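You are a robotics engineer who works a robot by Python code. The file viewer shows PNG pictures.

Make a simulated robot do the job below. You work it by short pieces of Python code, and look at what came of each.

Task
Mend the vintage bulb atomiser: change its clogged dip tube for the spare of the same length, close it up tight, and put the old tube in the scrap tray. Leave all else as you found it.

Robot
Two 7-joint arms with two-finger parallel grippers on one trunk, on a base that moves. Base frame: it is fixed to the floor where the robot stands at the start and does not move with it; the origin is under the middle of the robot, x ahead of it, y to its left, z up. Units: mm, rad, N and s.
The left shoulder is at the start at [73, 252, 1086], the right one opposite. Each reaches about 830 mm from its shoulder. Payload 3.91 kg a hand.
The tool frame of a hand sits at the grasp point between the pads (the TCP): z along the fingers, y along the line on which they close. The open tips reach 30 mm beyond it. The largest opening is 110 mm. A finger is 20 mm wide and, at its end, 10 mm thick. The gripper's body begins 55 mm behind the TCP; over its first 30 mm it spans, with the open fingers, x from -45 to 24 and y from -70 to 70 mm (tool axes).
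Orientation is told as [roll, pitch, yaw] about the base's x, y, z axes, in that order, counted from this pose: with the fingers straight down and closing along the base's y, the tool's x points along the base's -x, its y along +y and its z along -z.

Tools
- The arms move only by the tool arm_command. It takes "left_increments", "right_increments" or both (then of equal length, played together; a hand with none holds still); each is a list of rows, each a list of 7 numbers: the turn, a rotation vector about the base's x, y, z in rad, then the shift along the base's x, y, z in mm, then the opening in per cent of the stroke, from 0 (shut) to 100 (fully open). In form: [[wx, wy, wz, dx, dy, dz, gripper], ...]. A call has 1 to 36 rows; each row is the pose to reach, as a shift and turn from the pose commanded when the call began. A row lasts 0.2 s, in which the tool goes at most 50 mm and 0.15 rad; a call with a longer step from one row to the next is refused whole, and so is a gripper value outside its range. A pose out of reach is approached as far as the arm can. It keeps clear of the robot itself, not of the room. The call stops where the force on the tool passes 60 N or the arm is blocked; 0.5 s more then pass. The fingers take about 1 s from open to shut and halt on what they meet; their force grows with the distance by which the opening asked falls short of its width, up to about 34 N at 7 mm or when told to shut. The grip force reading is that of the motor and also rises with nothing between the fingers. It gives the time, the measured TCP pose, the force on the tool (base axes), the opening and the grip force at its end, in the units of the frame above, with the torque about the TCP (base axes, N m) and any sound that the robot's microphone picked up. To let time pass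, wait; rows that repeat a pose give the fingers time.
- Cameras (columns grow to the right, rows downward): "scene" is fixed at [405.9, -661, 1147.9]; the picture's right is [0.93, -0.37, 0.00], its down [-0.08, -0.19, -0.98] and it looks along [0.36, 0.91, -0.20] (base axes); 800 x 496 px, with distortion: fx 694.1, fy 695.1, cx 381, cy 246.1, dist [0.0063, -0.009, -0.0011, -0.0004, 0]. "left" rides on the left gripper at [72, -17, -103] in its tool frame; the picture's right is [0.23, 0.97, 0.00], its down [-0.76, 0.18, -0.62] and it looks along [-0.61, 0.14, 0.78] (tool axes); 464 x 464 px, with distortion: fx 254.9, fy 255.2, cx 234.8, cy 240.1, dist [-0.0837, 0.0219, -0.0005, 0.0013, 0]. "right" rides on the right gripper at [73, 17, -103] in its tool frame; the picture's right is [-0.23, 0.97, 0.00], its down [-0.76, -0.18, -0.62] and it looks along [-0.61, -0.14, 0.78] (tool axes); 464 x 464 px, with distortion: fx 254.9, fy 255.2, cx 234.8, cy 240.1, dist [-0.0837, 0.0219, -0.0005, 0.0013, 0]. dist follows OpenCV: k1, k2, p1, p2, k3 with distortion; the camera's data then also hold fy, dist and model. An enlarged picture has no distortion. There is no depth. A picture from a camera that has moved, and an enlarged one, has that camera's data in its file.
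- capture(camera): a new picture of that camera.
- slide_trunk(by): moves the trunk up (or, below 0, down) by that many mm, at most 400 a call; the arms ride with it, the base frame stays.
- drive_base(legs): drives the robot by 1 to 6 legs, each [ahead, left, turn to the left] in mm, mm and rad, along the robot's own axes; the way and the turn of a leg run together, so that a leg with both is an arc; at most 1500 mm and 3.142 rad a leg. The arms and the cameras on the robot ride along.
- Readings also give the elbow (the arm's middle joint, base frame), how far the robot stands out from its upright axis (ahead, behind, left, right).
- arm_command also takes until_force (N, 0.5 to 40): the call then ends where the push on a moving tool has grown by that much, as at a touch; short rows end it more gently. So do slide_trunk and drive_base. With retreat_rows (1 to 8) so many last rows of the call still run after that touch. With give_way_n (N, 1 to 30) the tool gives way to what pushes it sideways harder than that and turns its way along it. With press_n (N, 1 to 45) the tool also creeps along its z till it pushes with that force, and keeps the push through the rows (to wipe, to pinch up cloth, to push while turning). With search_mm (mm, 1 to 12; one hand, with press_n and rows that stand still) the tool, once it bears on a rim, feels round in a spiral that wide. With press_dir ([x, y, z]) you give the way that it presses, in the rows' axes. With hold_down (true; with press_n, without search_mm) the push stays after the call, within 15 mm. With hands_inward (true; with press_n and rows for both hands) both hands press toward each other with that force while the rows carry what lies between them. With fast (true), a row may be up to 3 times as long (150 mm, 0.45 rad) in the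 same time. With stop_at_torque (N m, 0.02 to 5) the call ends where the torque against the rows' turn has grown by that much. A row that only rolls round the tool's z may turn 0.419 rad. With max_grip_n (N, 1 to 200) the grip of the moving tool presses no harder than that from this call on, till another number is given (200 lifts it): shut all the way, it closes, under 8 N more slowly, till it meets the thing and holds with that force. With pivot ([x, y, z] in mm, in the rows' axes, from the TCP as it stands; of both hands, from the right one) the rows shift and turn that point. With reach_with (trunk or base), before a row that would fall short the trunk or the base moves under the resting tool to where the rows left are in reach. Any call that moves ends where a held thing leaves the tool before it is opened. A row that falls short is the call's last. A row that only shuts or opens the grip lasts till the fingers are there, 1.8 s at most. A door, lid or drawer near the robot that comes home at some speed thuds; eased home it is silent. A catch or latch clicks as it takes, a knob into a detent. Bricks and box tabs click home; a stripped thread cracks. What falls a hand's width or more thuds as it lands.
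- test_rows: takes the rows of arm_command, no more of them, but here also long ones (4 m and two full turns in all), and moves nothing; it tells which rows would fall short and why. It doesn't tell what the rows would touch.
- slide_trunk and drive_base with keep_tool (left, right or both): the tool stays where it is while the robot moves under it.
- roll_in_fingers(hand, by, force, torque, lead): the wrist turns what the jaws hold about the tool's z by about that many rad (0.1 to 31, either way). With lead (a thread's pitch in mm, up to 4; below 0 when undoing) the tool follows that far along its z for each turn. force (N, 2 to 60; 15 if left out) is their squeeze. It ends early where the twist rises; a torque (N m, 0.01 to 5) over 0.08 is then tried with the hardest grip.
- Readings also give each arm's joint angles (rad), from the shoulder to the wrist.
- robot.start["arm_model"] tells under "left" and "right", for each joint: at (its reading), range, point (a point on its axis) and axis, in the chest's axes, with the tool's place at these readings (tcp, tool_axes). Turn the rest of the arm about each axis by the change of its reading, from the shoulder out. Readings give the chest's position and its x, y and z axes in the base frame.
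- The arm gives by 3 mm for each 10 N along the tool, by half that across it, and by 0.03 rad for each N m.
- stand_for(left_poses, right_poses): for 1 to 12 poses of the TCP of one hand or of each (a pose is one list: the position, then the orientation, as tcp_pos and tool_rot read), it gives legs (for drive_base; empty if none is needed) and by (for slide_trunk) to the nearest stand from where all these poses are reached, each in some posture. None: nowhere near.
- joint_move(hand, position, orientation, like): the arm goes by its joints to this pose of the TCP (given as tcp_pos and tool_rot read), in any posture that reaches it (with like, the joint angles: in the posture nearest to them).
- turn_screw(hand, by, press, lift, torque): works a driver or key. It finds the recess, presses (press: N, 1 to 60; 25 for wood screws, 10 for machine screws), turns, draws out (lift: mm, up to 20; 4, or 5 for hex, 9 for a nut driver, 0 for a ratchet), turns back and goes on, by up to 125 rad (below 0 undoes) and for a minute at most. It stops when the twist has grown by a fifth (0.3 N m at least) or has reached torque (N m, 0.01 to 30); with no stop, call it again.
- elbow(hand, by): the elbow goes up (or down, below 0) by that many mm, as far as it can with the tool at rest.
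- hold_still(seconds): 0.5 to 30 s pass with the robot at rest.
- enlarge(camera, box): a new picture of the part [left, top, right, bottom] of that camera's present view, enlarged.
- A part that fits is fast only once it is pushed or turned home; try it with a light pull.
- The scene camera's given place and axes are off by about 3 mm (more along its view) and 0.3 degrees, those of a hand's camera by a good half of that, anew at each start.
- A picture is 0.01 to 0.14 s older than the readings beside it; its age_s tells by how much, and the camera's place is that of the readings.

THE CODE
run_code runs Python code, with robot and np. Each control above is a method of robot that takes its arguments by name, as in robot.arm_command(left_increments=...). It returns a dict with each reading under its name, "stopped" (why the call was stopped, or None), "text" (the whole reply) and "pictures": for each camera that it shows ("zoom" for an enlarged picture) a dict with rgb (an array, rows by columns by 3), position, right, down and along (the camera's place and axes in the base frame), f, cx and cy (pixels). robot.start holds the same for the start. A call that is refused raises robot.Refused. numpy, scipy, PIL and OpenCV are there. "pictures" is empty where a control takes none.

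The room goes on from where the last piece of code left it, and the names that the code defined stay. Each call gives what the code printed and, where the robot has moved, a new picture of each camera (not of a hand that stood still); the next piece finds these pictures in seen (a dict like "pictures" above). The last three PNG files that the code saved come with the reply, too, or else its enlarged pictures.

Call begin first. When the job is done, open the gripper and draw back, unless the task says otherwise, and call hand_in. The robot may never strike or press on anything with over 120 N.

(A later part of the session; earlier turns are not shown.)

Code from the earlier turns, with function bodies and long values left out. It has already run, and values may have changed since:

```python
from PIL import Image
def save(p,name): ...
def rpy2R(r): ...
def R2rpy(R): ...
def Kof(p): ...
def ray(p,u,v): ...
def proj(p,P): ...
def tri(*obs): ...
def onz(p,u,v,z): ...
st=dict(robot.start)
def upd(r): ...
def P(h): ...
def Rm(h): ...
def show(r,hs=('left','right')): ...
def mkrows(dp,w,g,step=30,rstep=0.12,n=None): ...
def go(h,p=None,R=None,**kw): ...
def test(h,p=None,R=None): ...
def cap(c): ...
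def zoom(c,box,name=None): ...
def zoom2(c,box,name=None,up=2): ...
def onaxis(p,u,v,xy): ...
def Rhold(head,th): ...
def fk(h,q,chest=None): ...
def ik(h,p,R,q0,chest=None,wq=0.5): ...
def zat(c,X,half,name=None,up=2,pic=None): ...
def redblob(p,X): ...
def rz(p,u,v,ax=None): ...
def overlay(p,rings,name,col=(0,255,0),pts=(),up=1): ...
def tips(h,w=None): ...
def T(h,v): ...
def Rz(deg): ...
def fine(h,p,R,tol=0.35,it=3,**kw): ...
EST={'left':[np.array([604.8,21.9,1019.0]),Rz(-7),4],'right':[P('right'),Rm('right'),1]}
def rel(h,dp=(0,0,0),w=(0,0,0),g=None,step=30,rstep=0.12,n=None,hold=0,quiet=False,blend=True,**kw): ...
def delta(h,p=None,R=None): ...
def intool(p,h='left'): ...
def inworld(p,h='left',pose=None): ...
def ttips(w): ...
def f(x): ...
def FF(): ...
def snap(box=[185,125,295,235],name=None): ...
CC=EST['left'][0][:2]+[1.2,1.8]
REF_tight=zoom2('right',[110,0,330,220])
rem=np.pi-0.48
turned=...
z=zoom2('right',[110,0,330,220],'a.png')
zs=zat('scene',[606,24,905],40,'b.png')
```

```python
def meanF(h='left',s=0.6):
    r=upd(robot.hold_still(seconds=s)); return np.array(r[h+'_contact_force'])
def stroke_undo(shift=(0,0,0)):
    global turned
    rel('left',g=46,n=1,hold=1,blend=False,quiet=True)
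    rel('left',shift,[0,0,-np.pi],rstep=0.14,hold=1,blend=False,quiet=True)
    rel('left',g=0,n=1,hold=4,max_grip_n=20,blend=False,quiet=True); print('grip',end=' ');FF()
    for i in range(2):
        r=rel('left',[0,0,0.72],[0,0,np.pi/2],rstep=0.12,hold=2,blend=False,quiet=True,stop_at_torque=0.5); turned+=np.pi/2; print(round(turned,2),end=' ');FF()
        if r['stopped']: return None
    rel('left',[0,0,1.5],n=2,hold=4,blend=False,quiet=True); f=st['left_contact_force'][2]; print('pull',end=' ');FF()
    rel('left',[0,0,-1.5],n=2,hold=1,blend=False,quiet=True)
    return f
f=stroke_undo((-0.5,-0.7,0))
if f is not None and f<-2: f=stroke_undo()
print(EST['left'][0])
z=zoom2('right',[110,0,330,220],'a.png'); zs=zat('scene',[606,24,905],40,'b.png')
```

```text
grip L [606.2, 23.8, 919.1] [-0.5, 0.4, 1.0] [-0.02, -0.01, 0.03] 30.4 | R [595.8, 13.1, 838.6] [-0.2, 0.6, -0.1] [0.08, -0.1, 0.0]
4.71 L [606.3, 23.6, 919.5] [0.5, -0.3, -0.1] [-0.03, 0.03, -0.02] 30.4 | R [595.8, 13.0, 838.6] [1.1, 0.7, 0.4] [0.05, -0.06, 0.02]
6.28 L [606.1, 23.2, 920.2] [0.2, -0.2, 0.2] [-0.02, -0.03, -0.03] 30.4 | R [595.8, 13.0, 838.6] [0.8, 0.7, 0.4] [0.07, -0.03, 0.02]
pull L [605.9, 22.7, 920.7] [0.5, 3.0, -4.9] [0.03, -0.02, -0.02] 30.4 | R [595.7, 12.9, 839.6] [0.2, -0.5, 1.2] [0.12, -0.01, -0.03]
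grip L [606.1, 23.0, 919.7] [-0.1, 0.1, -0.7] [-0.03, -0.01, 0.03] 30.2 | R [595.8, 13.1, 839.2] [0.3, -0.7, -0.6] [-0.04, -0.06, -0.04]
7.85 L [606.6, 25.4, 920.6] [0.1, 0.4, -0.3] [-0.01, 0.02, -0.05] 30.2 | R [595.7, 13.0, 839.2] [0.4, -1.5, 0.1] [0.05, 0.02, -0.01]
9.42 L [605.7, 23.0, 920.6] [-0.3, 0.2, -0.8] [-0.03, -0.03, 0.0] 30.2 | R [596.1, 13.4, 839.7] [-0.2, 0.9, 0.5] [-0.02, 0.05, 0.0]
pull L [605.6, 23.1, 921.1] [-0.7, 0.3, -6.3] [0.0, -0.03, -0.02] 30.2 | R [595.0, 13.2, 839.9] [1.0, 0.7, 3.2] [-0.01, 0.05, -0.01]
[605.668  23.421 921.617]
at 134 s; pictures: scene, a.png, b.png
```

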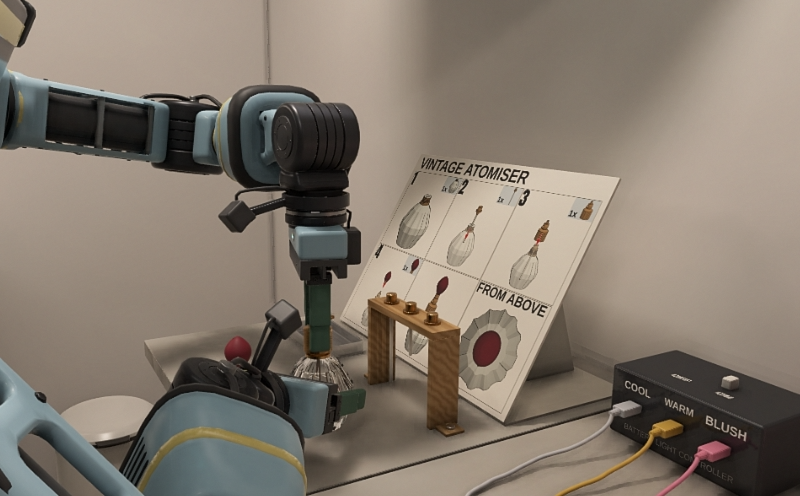

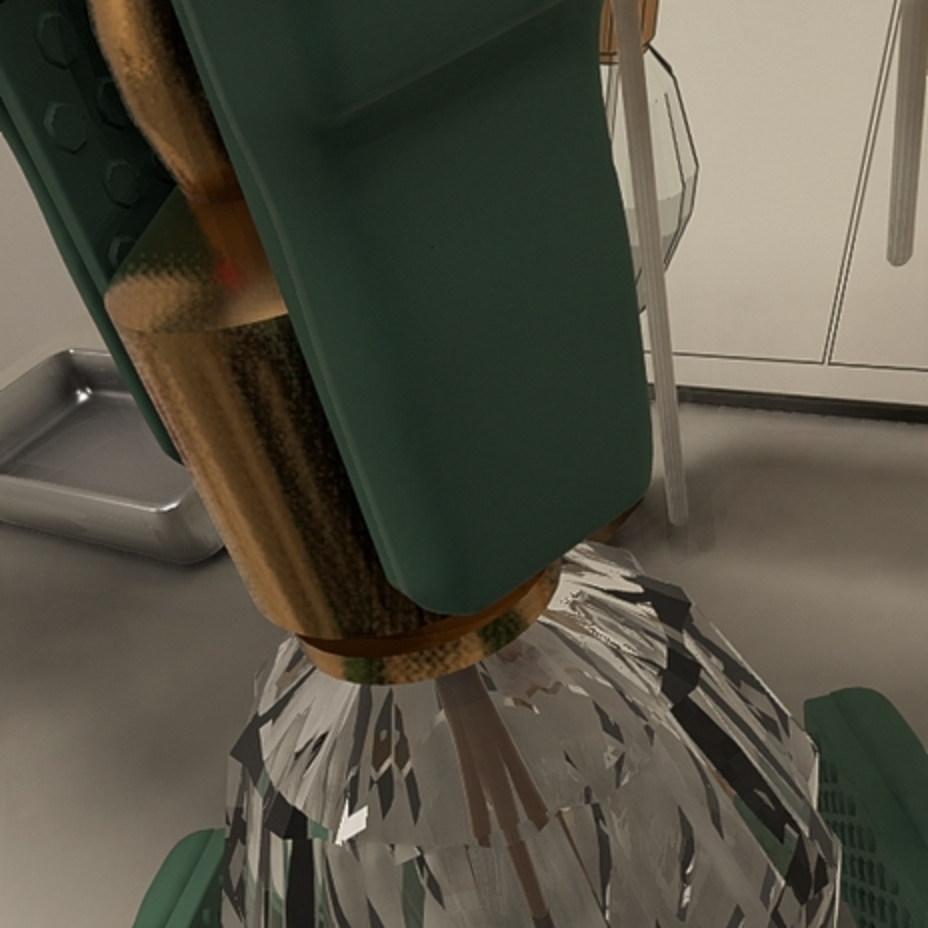

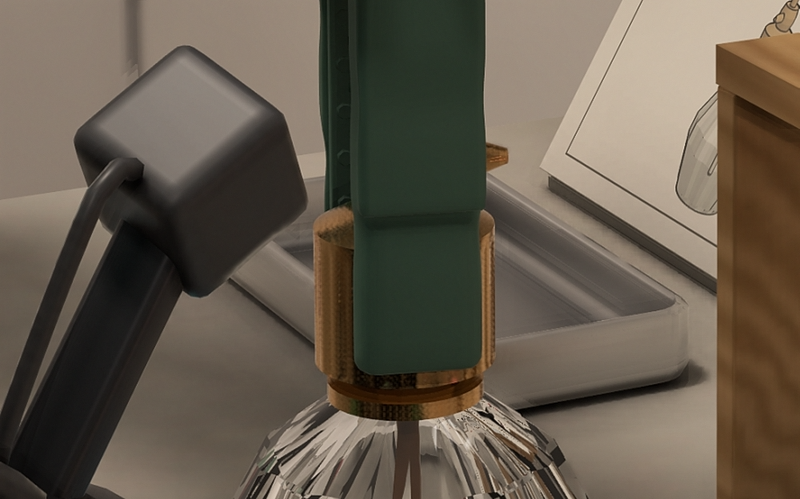

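```python
def stroke_undo(shift=(0,0,0),lead=0.58):
    global turned
    rel('left',g=46,n=1,hold=1,blend=False,quiet=True)
    rel('left',shift,[0,0,-np.pi],rstep=0.14,hold=1,blend=False,quiet=True)
    rel('left',g=0,n=1,hold=4,max_grip_n=20,blend=False,quiet=True); print('grip',end=' ');FF()
    for i in range(2):
        r=rel('left',[0,0,lead],[0,0,np.pi/2],rstep=0.12,hold=2,blend=False,quiet=True,stop_at_torque=0.5); turned+=np.pi/2; print(round(turned,2),end=' ');FF()
        ex=[l for l in r['text'].split('\n') if 'sound' in l or 'click' in l]
        if ex: print(ex)
        if r['stopped']: return None
    rel('left',[0,0,1.5],n=2,hold=4,blend=False,quiet=True); f=st['left_contact_force'][2]; print('pull',end=' ');FF()
    if f<-2: rel('left',[0,0,-1.5],n=2,hold=1,blend=False,quiet=True)
    return f
for k in range(3):
    f=stroke_undo()
    if f is None or f>-2: break
print(EST['left'][0],turned/2/np.pi)
z=zoom2('right',[110,0,330,220],'a.png'); zs=zat('scene',[606,24,905],40,'b.png')
```

```text
grip L [604.8, 24.0, 920.9] [-0.6, 0.6, -0.5] [-0.01, 0.0, -0.02] 30.3 | R [595.5, 13.4, 838.9] [0.1, -0.2, 0.9] [-0.01, -0.03, -0.02]
11.0 L [605.4, 23.9, 921.4] [-1.1, -2.9, -0.5] [-0.06, 0.0, -0.01] 30.3 | R [595.6, 13.5, 839.0] [0.4, -0.2, 1.2] [-0.09, 0.02, 0.0]
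12.57 L [606.7, 22.8, 922.4] [-0.2, -0.2, 0.1] [-0.02, 0.02, -0.02] 30.3 | R [595.5, 13.4, 838.9] [0.5, 0.7, -0.8] [0.0, -0.01, 0.02]
pull L [605.1, 23.4, 923.6] [-0.2, -0.4, 0.1] [0.01, -0.01, 0.01] 30.3 | R [595.5, 13.4, 838.9] [0.7, -0.7, -0.1] [-0.03, 0.01, 0.04]
[605.668  23.421 924.277] 2.0
at 151 s; pictures: scene, a.png, b.png
```

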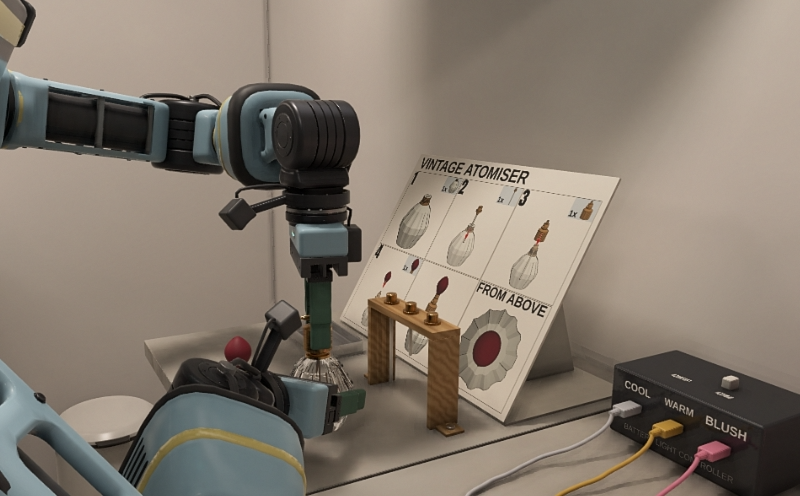

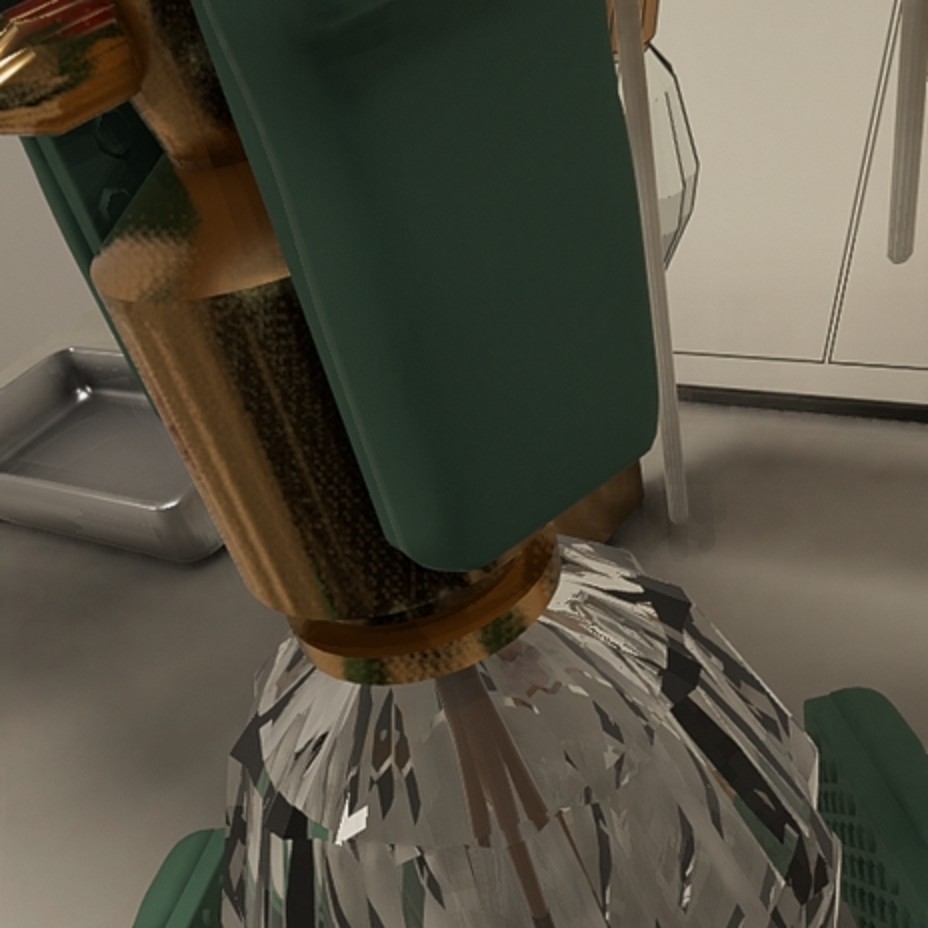

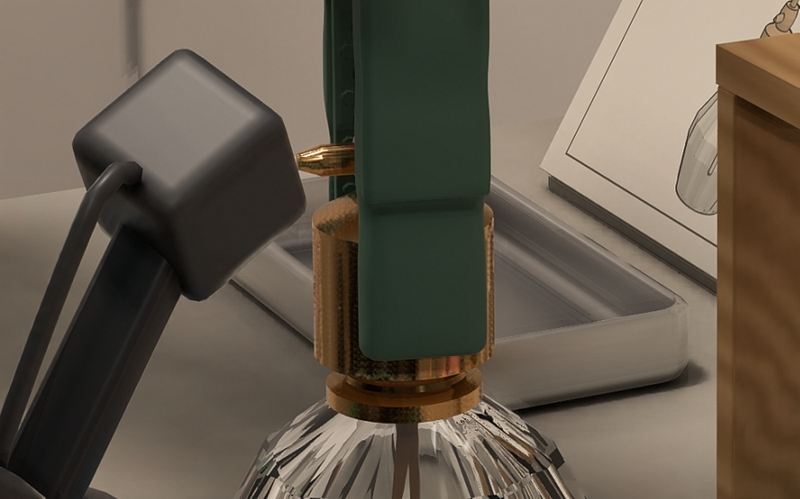

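```python
REF_free=dict(zr=z,zs=zs,zl=snap([185,150,295,260]),est=EST['left'][0].copy())
r=rel('left',[0,0,8],n=6,until_force=4,hold=1)
if not r['stopped']: r=rel('left',[0,0,22],n=8,until_force=4,hold=1)
z=zoom2('right',[110,0,330,220],'a.png'); zs=zat('scene',[606,24,905],40,'b.png'); zl=snap([185,130,295,240],'c.png')
REF_up=dict(zr=z,zs=zs,zl=zl,est=EST['left'][0].copy())
```

```text
t 152.2 stopped: None
  left [606.2, 22.2, 931.9] [-0.002, -0.001, -0.157] F [0.6, -0.1, 0.3] T [0.0, 0.02, 0.01] w 30.3 g 19.8 q [1.831, 0.524, -1.447, 1.916, 1.435, -1.651, 1.216]
  | left joints allow a turn about the tool's z of: [4.189, -1.745]
   est [605.757  23.217 932.214] [ 0.    -0.001 -0.157]
t 154.2 stopped: None
  left [606.1, 23.6, 953.9] [-0.002, -0.002, -0.157] F [-0.1, -1.2, -0.5] T [0.01, -0.01, 0.0] w 30.3 g 19.7 q [1.862, 0.524, -1.417, 1.922, 1.475, -1.686, 1.223]
  | left joints allow a turn about the tool's z of: [4.189, -1.745]
   est [605.814  23.281 954.162] [-0.    -0.001 -0.157]
at 154 s; pictures: scene, left, a.png, b.png, c.png
```

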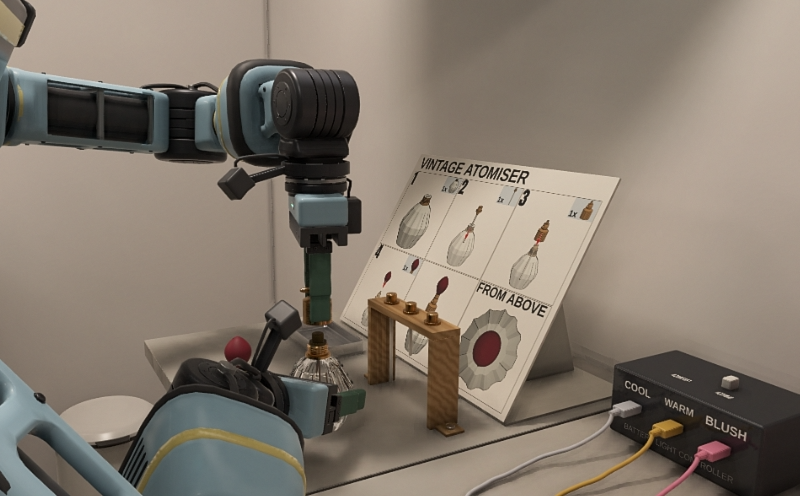

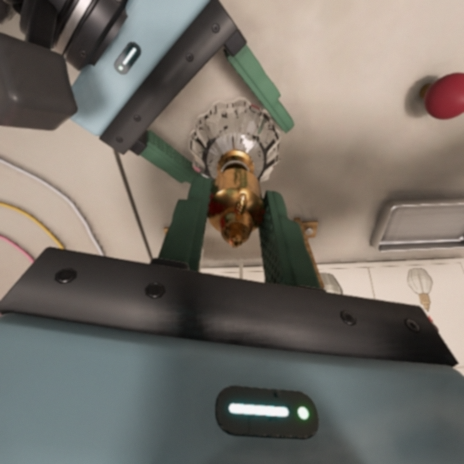

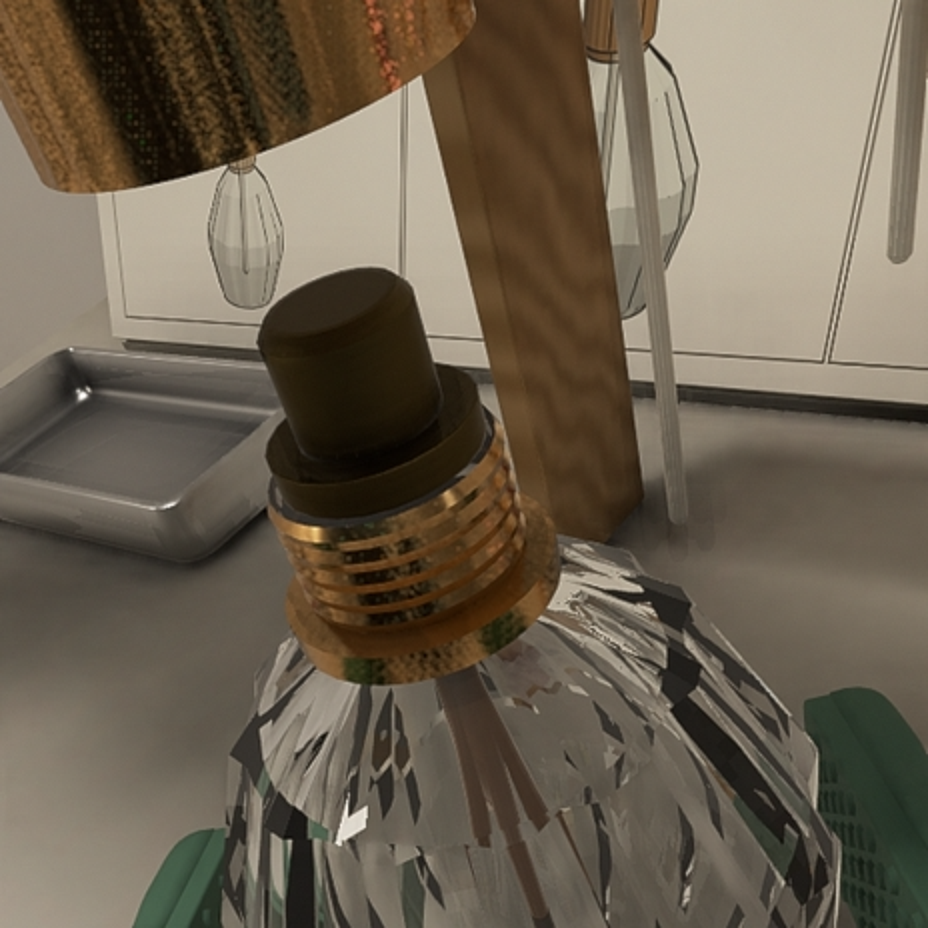

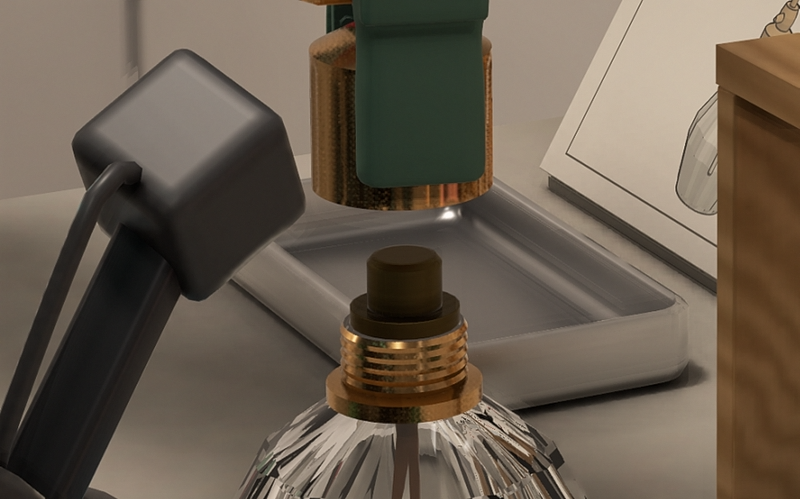

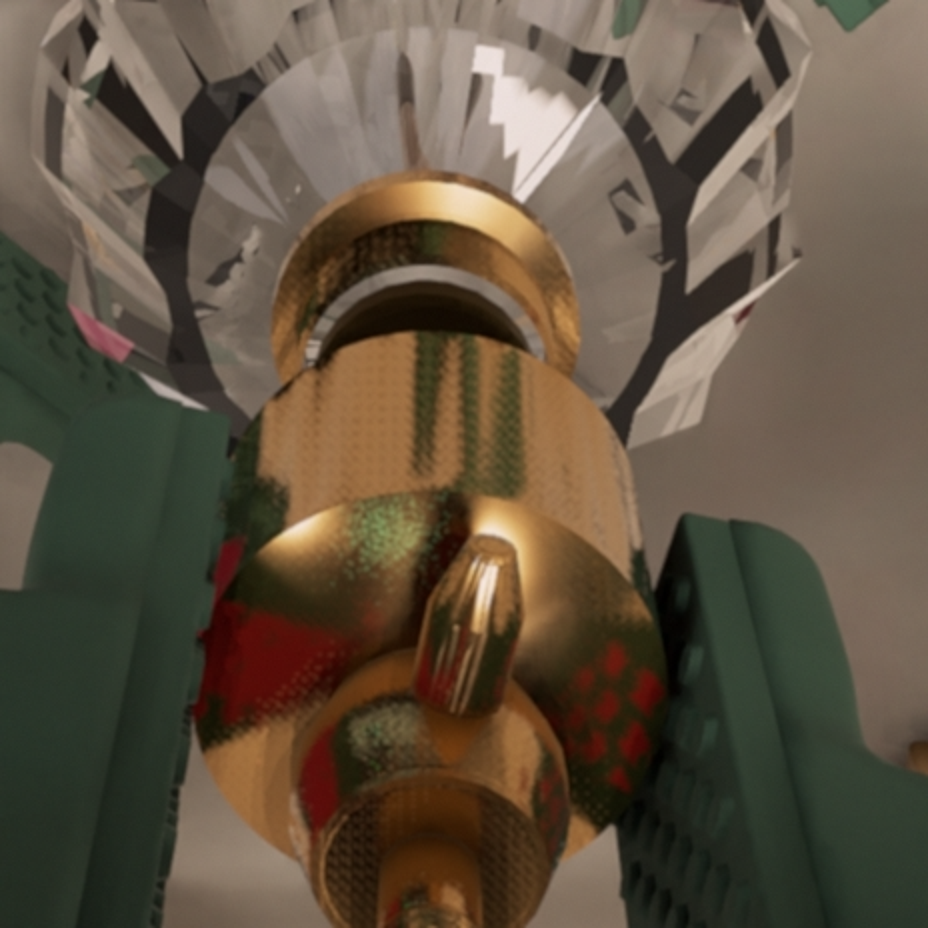

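```python
for n,uv in dict(toptop=(404,256),tl=(367,263),tr=(442,262),fl=(350,308),fr=(460,307),nl=(342,331),nr=(468,330),rl=(326,386),rr=(483,385),cl=(312,184),cr=(493,182)).items(): print(n,rz(zs,*uv))
COL=np.array([608,150.])
r=rel('left',[0,0,25],quiet=True)
r=go('left',[*COL,975],Rz(-9),quiet=True)
r=go('left',[*COL,850],Rz(-9),step=20,hold=1,quiet=True)
r=rel('left',[0,0,-18],n=12,until_force=2.5)
```

```text
toptop (-0.13, 904.5)
tl (-6.48, 903.46)
tr (6.35, 903.22)
fl (-9.56, 895.46)
fr (9.31, 895.0)
nl (-11.01, 891.36)
nr (10.62, 890.8)
rl (-13.97, 881.51)
rr (13.05, 880.72)
cl (-15.54, 918.01)
cr (15.31, 917.41)
t 161.1 stopped: stopped in row 11 (left hand): the force on the tool changed by as much as was asked; the commanded pose now lies on the row's line, as far along as the tool got
  left [606.8, 149.9, 837.7] [-0.002, -0.001, -0.157] F [-0.8, -0.5, 0.1] T [0.02, 0.0, 0.0] w 30.3 g 19.8 q [1.651, 0.857, -1.506, 1.953, 1.274, -1.463, 0.944]
  | left joints allow a turn about the tool's z of: [4.014, -2.094]
  | stopped in row 11 (left hand): the force on the tool changed by as much as was asked; the commanded pose now lies on the row's line, as far along as the tool got
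   est [606.8 149.9 837.7] [-0.002 -0.001 -0.157]
at 161 s; pictures: scene, left
```

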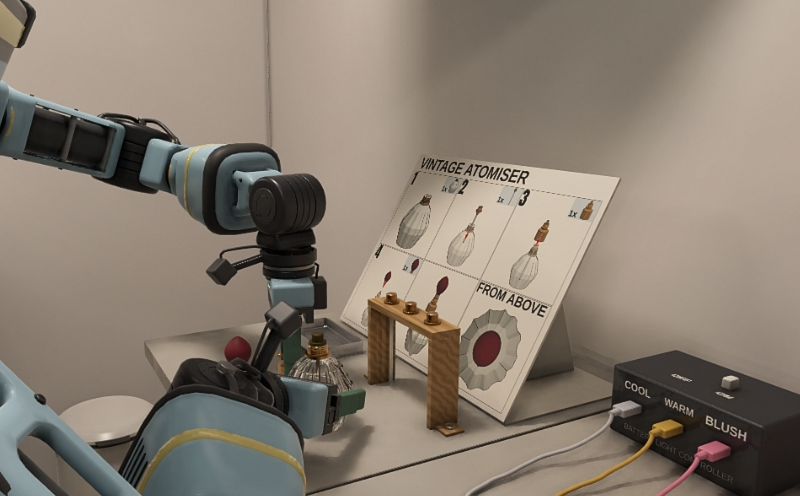

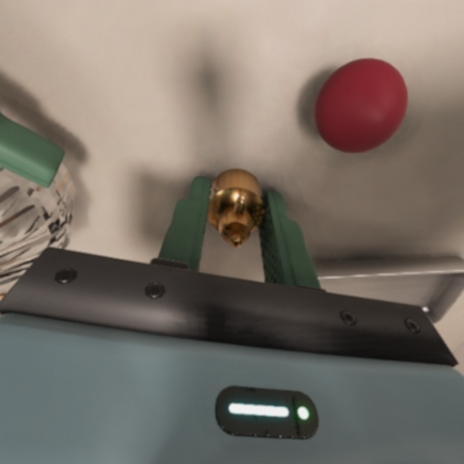

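```python
r=rel('left',[0,0,-0.4],n=1,hold=1,blend=False,quiet=True)
r=rel('left',g=0,n=1,hold=3,max_grip_n=4,blend=False,quiet=True)
for g in(32,44): r=rel('left',g=g,n=1,hold=1,blend=False,quiet=True)
COL_pose=(EST['left'][0].copy(),EST['left'][1].copy()); COL_ref=snap([185,150,295,260],'c.png')
r=rel('left',[0,0,130],step=20,quiet=True)
r=go('left',[605.7,23.4,965],Rz(-9),step=25,g=28,quiet=True)
r=go('left',[605.7,23.4,938],Rz(-9),step=10,hold=1)
z=snap([190,140,280,230]); e=EST['left'][0]
overlay(z,[(0,0,e[2]-904,6),(0,0,e[2]-895.3,9.45)],'a.png'); zs=zat('scene',[606,24,905],40,'b.png')
```

```text
t 168.9 stopped: None
  left [605.7, 21.8, 937.7] [-0.003, 0.003, -0.16] F [0.1, 0.2, -1.6] T [0.02, 0.04, -0.01] w 30.9 g 0.0 q [1.84, 0.522, -1.433, 1.92, 1.445, -1.667, 1.218]
  | left joints allow a turn about the tool's z of: [4.189, -1.745]
   est [605.7    23.    937.925] [-0.001  0.001 -0.158]
at 169 s; pictures: scene, left, c.png, a.png, b.png
```

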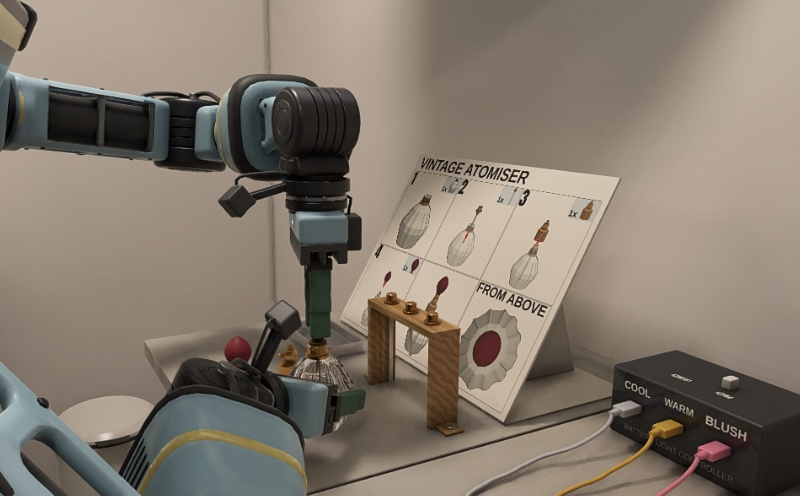

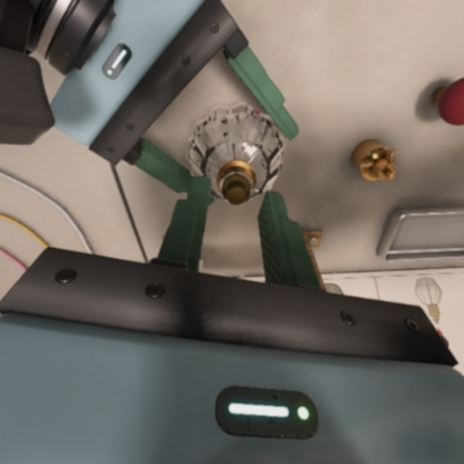

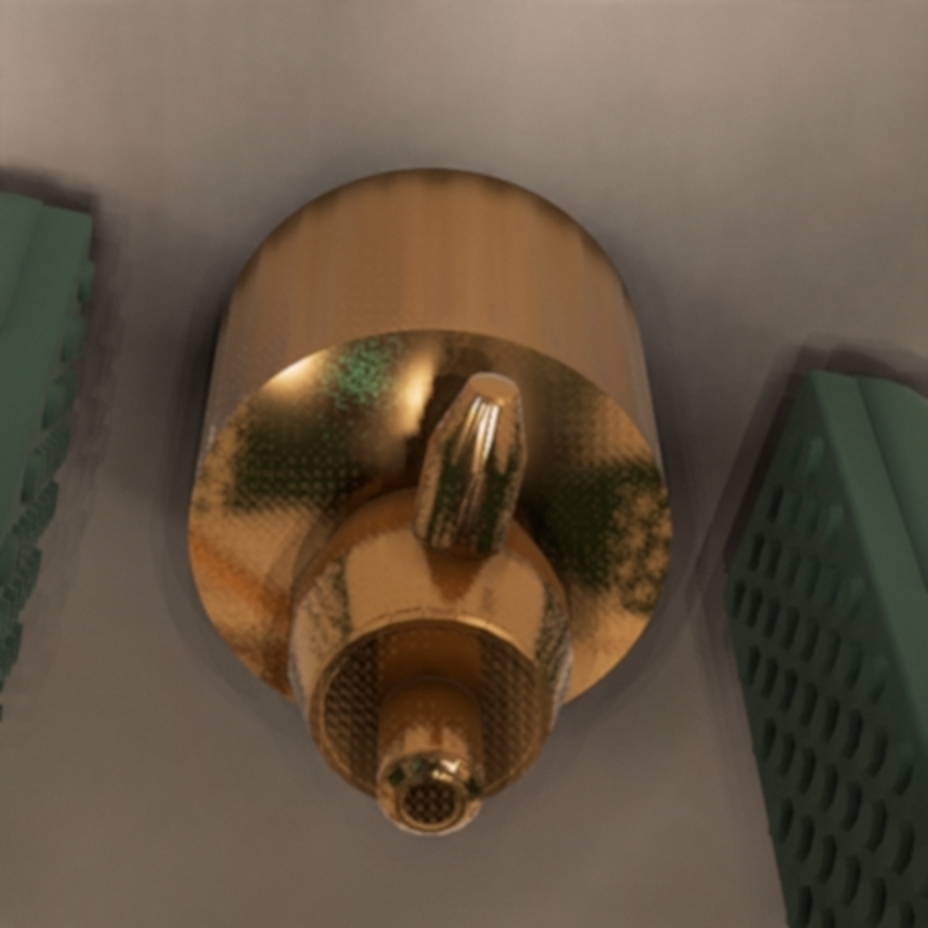

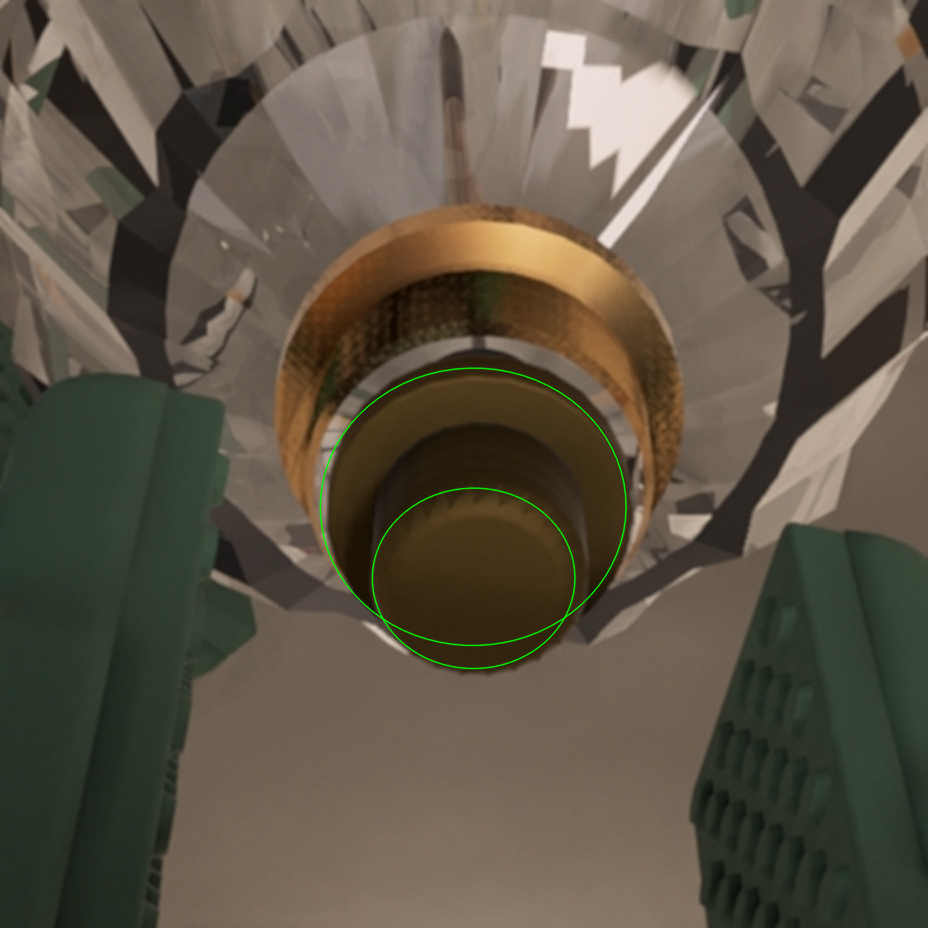

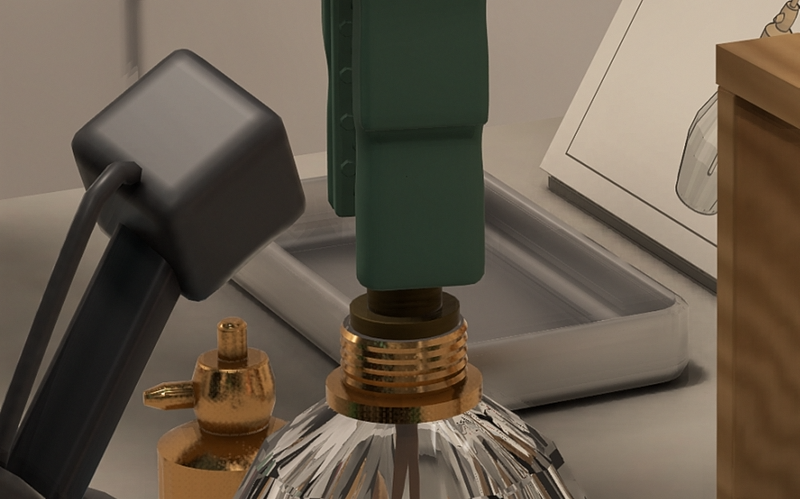

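```python
r=go('left',[605.7,23.4,926.3],Rz(-9),step=4,hold=1,until_force=4,quiet=True)
r=rel('left',g=19,n=1,quiet=True,blend=False)
zs=zat('scene',[606,24,905],40,'b.png')
r=rel('left',g=0,n=1,hold=4,max_grip_n=15,blend=False); FF()
OLD_seat=dict(zl=snap([190,140,280,230],'c.png'),zr=zoom2('right',[110,0,330,220]),zs=zat('scene',[606,24,905],40),est=EST['left'][0].copy())
r=rel('left',[0,0,10],n=8,until_force=6,hold=1)
z=zoom2('right',[110,0,330,220],'a.png')
```

```text
t 172.7 stopped: None
  left [605.7, 22.2, 924.7] [0.004, 0.0, -0.16] F [-0.1, 0.6, -1.0] T [0.0, 0.02, 0.02] w 11.7 g 12.4 q [1.822, 0.52, -1.447, 1.918, 1.419, -1.656, 1.218]
  | left joints allow a turn about the tool's z of: [4.189, -1.745]
   est [605.72  23.18 926.  ] [ 0.001 -0.    -0.158]
L [605.7, 22.2, 924.7] [-0.1, 0.6, -1.0] [0.0, 0.02, 0.02] 11.7 | R [595.4, 13.3, 838.9] [0.9, -0.5, -0.6] [-0.01, 0.03, -0.01]
t 174.8 stopped: None
  left [605.3, 22.6, 935.6] [0.004, 0.0, -0.16] F [0.6, 0.1, -0.3] T [0.02, 0.0, 0.0] w 11.7 g 12.5 q [1.838, 0.52, -1.433, 1.923, 1.44, -1.674, 1.222]
  | left joints allow a turn about the tool's z of: [4.189, -1.745]
   est [605.65   23.083 935.933] [ 0.001 -0.    -0.158]
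at 175 s; pictures: scene, left, b.png, c.png, a.png
```

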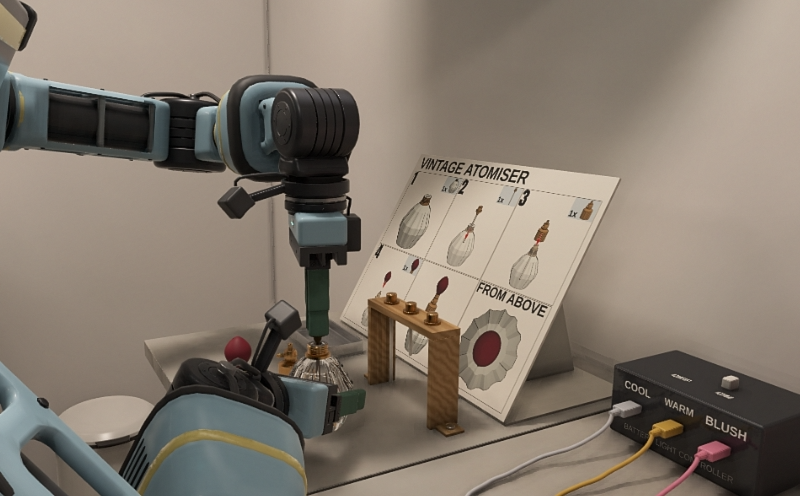

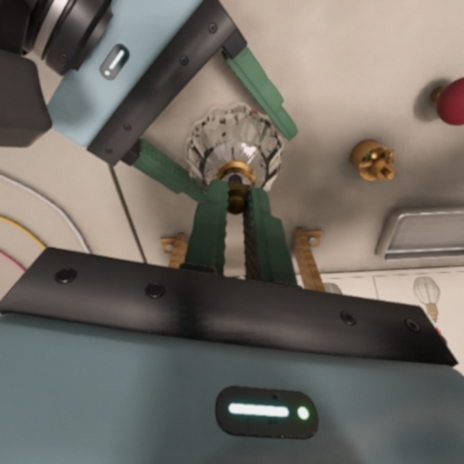

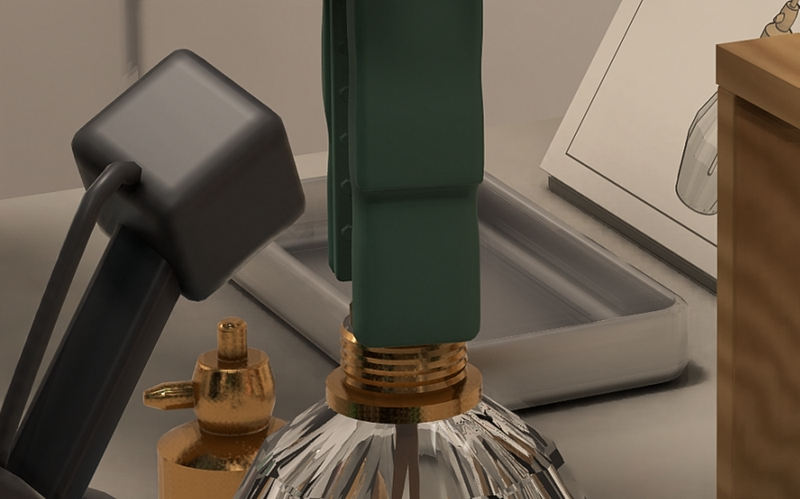

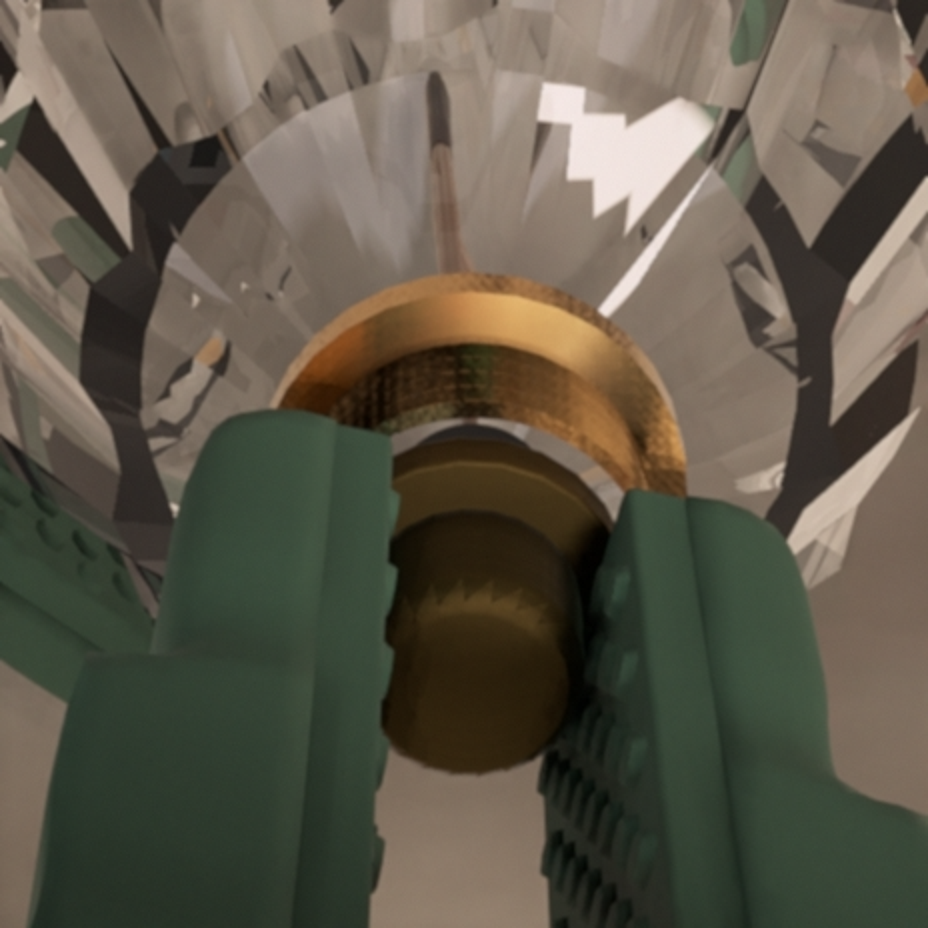

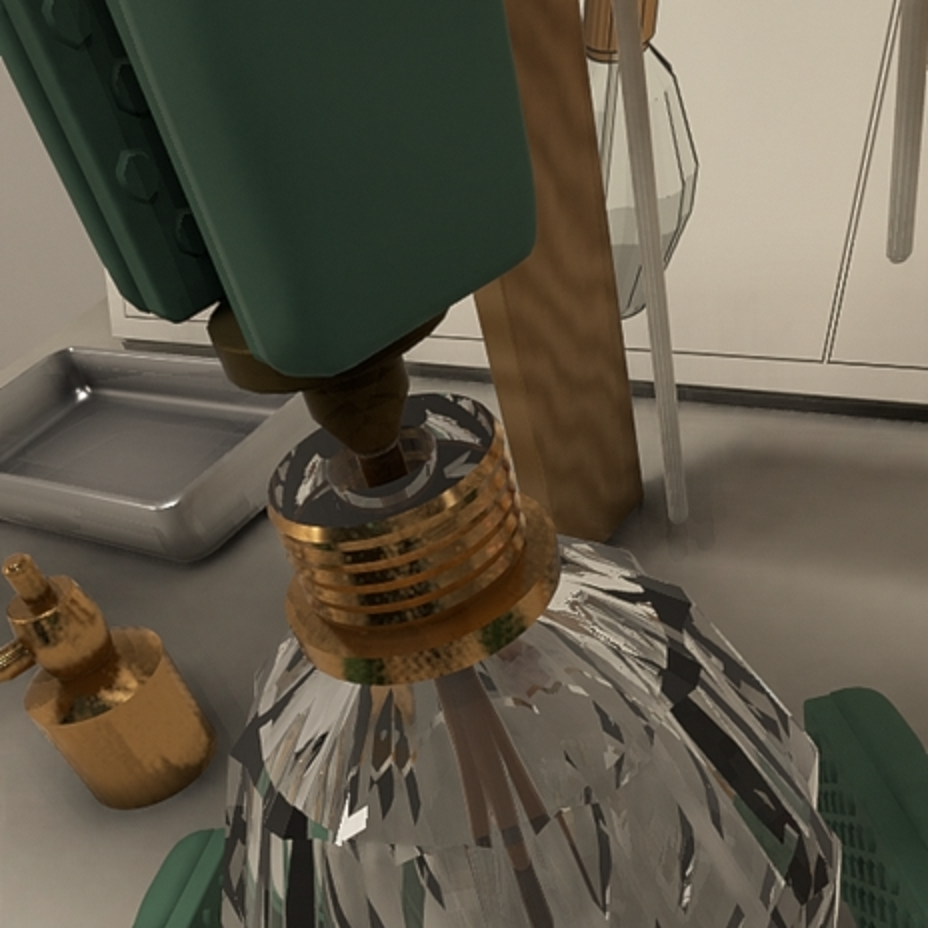

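```python
r=rel('left',[0,0,78],n=16,until_force=4,hold=1)
zs=zat('scene',[606,24,935],62,'a.png'); zr=zoom2('right',[110,0,330,220],'b.png'); zl=snap([190,120,280,210],'c.png')
OLD_up=dict(zs=zs,zr=zr,zl=zl,est=EST['left'][0].copy())
```

```text
t 178.5 stopped: None
  left [605.9, 23.0, 1014.4] [0.004, 0.0, -0.16] F [0.3, 1.3, -0.2] T [0.03, 0.01, -0.03] w 11.7 g 12.9 q [1.953, 0.504, -1.339, 1.909, 1.587, -1.784, 1.237]
  | left joints allow a turn about the tool's z of: [4.189, -1.745]
   est [ 605.733   23.056 1014.089] [ 0.001 -0.    -0.158]
at 179 s; pictures: scene, left, a.png, b.png, c.png
```

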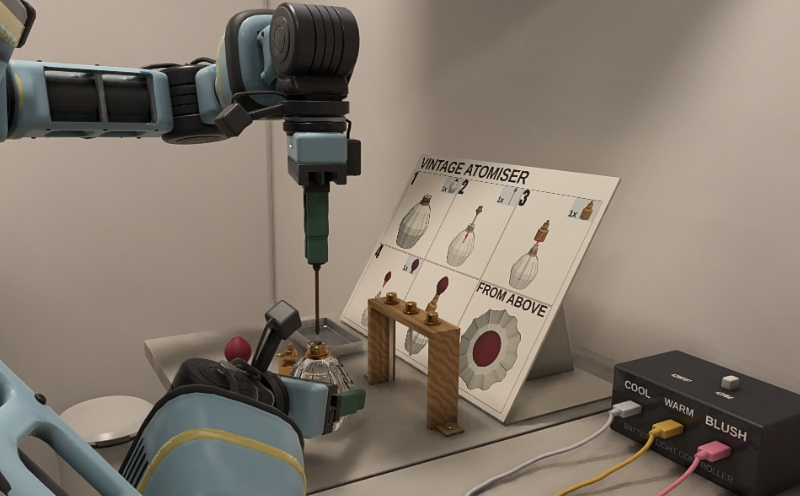

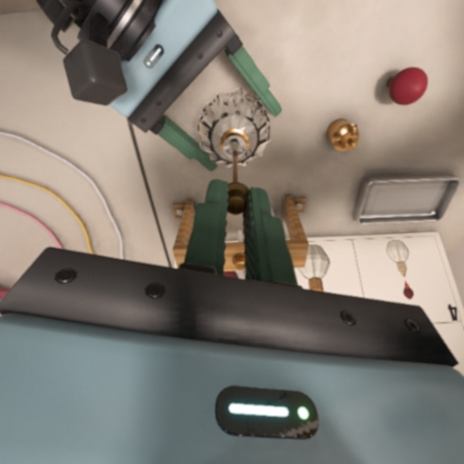

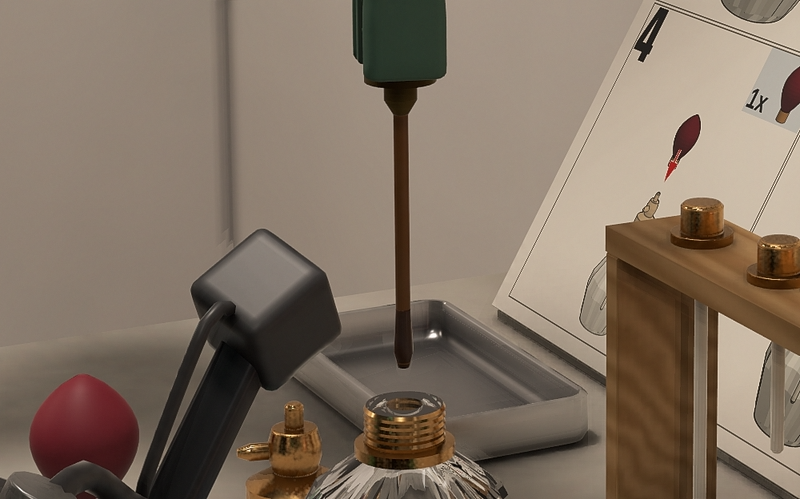

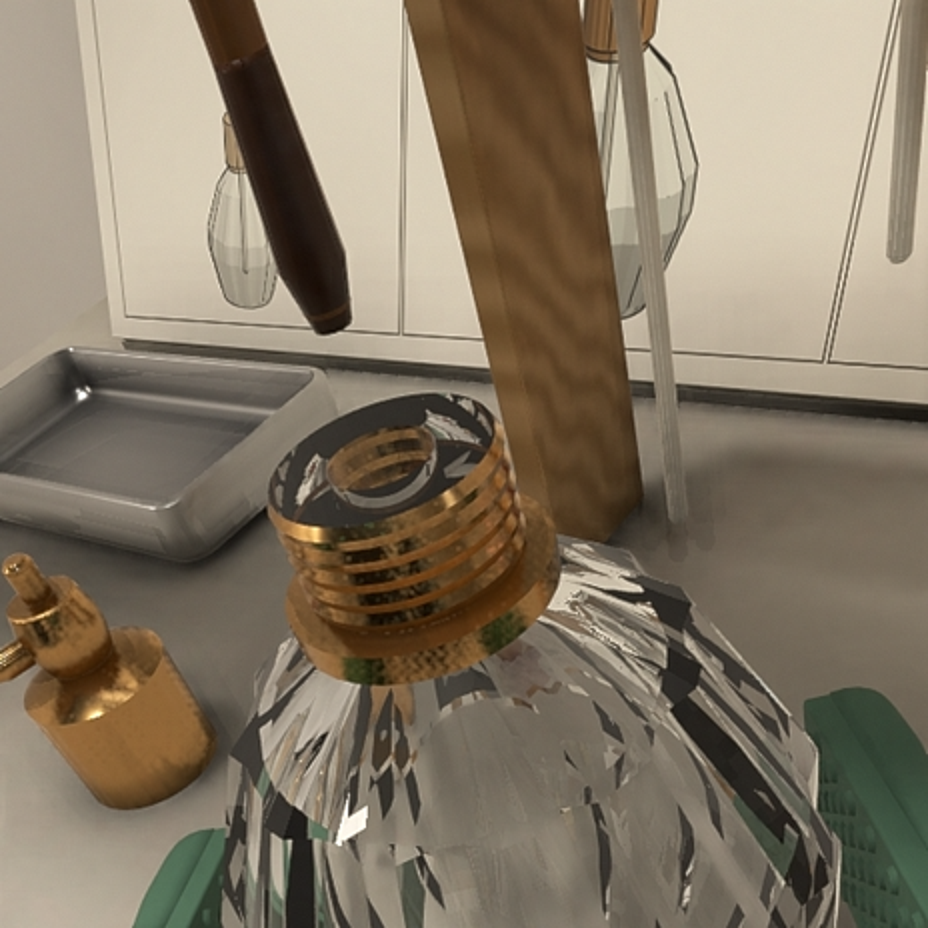

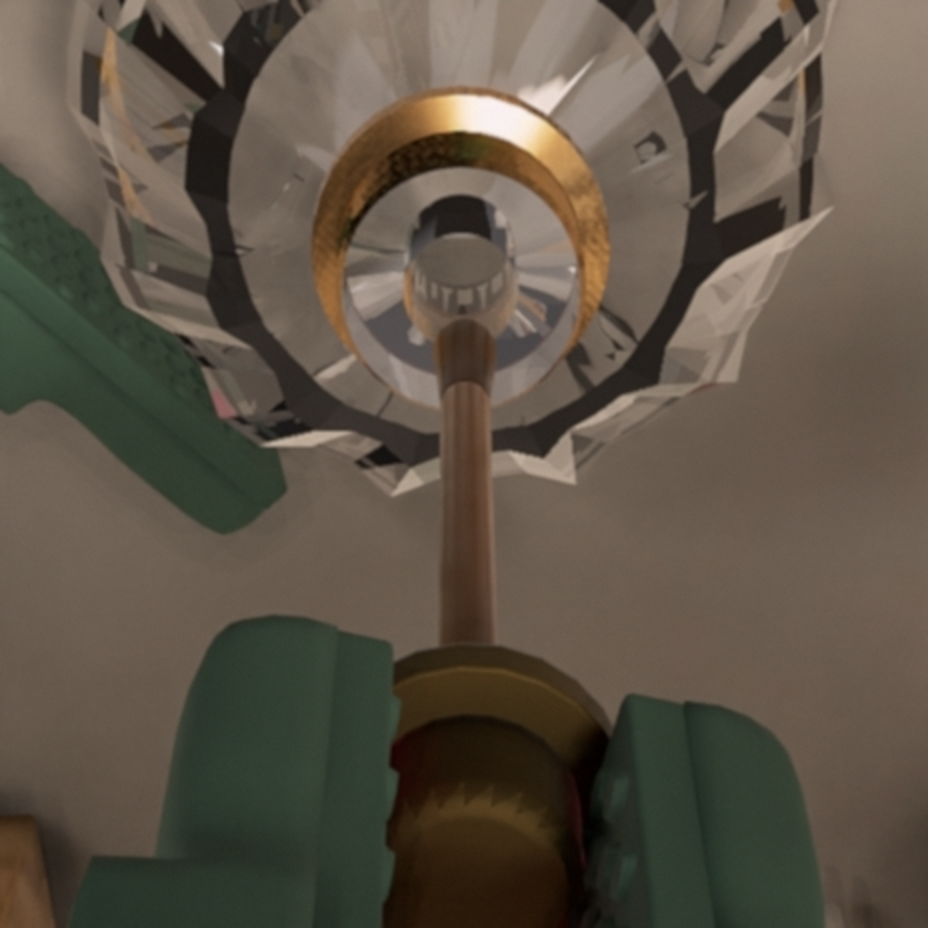

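```python
print('old: flange underside',rz(zs,364,79),rz(zs,437,78),'tip',rz(zs,404,367))
zr=zoom2('right',[250,0,430,180],'a.png')
zl=inworld(zoom2('left',[330,130,464,264],'b.png'))
ZTR=zl
zs2=zat('scene',[720,40,865],55,'c.png')
```

```text
old: flange underside (-9.2, 982.29) (9.79, 982.14) tip (-0.27, 903.11)
at 179 s; pictures: a.png, b.png, c.png
```

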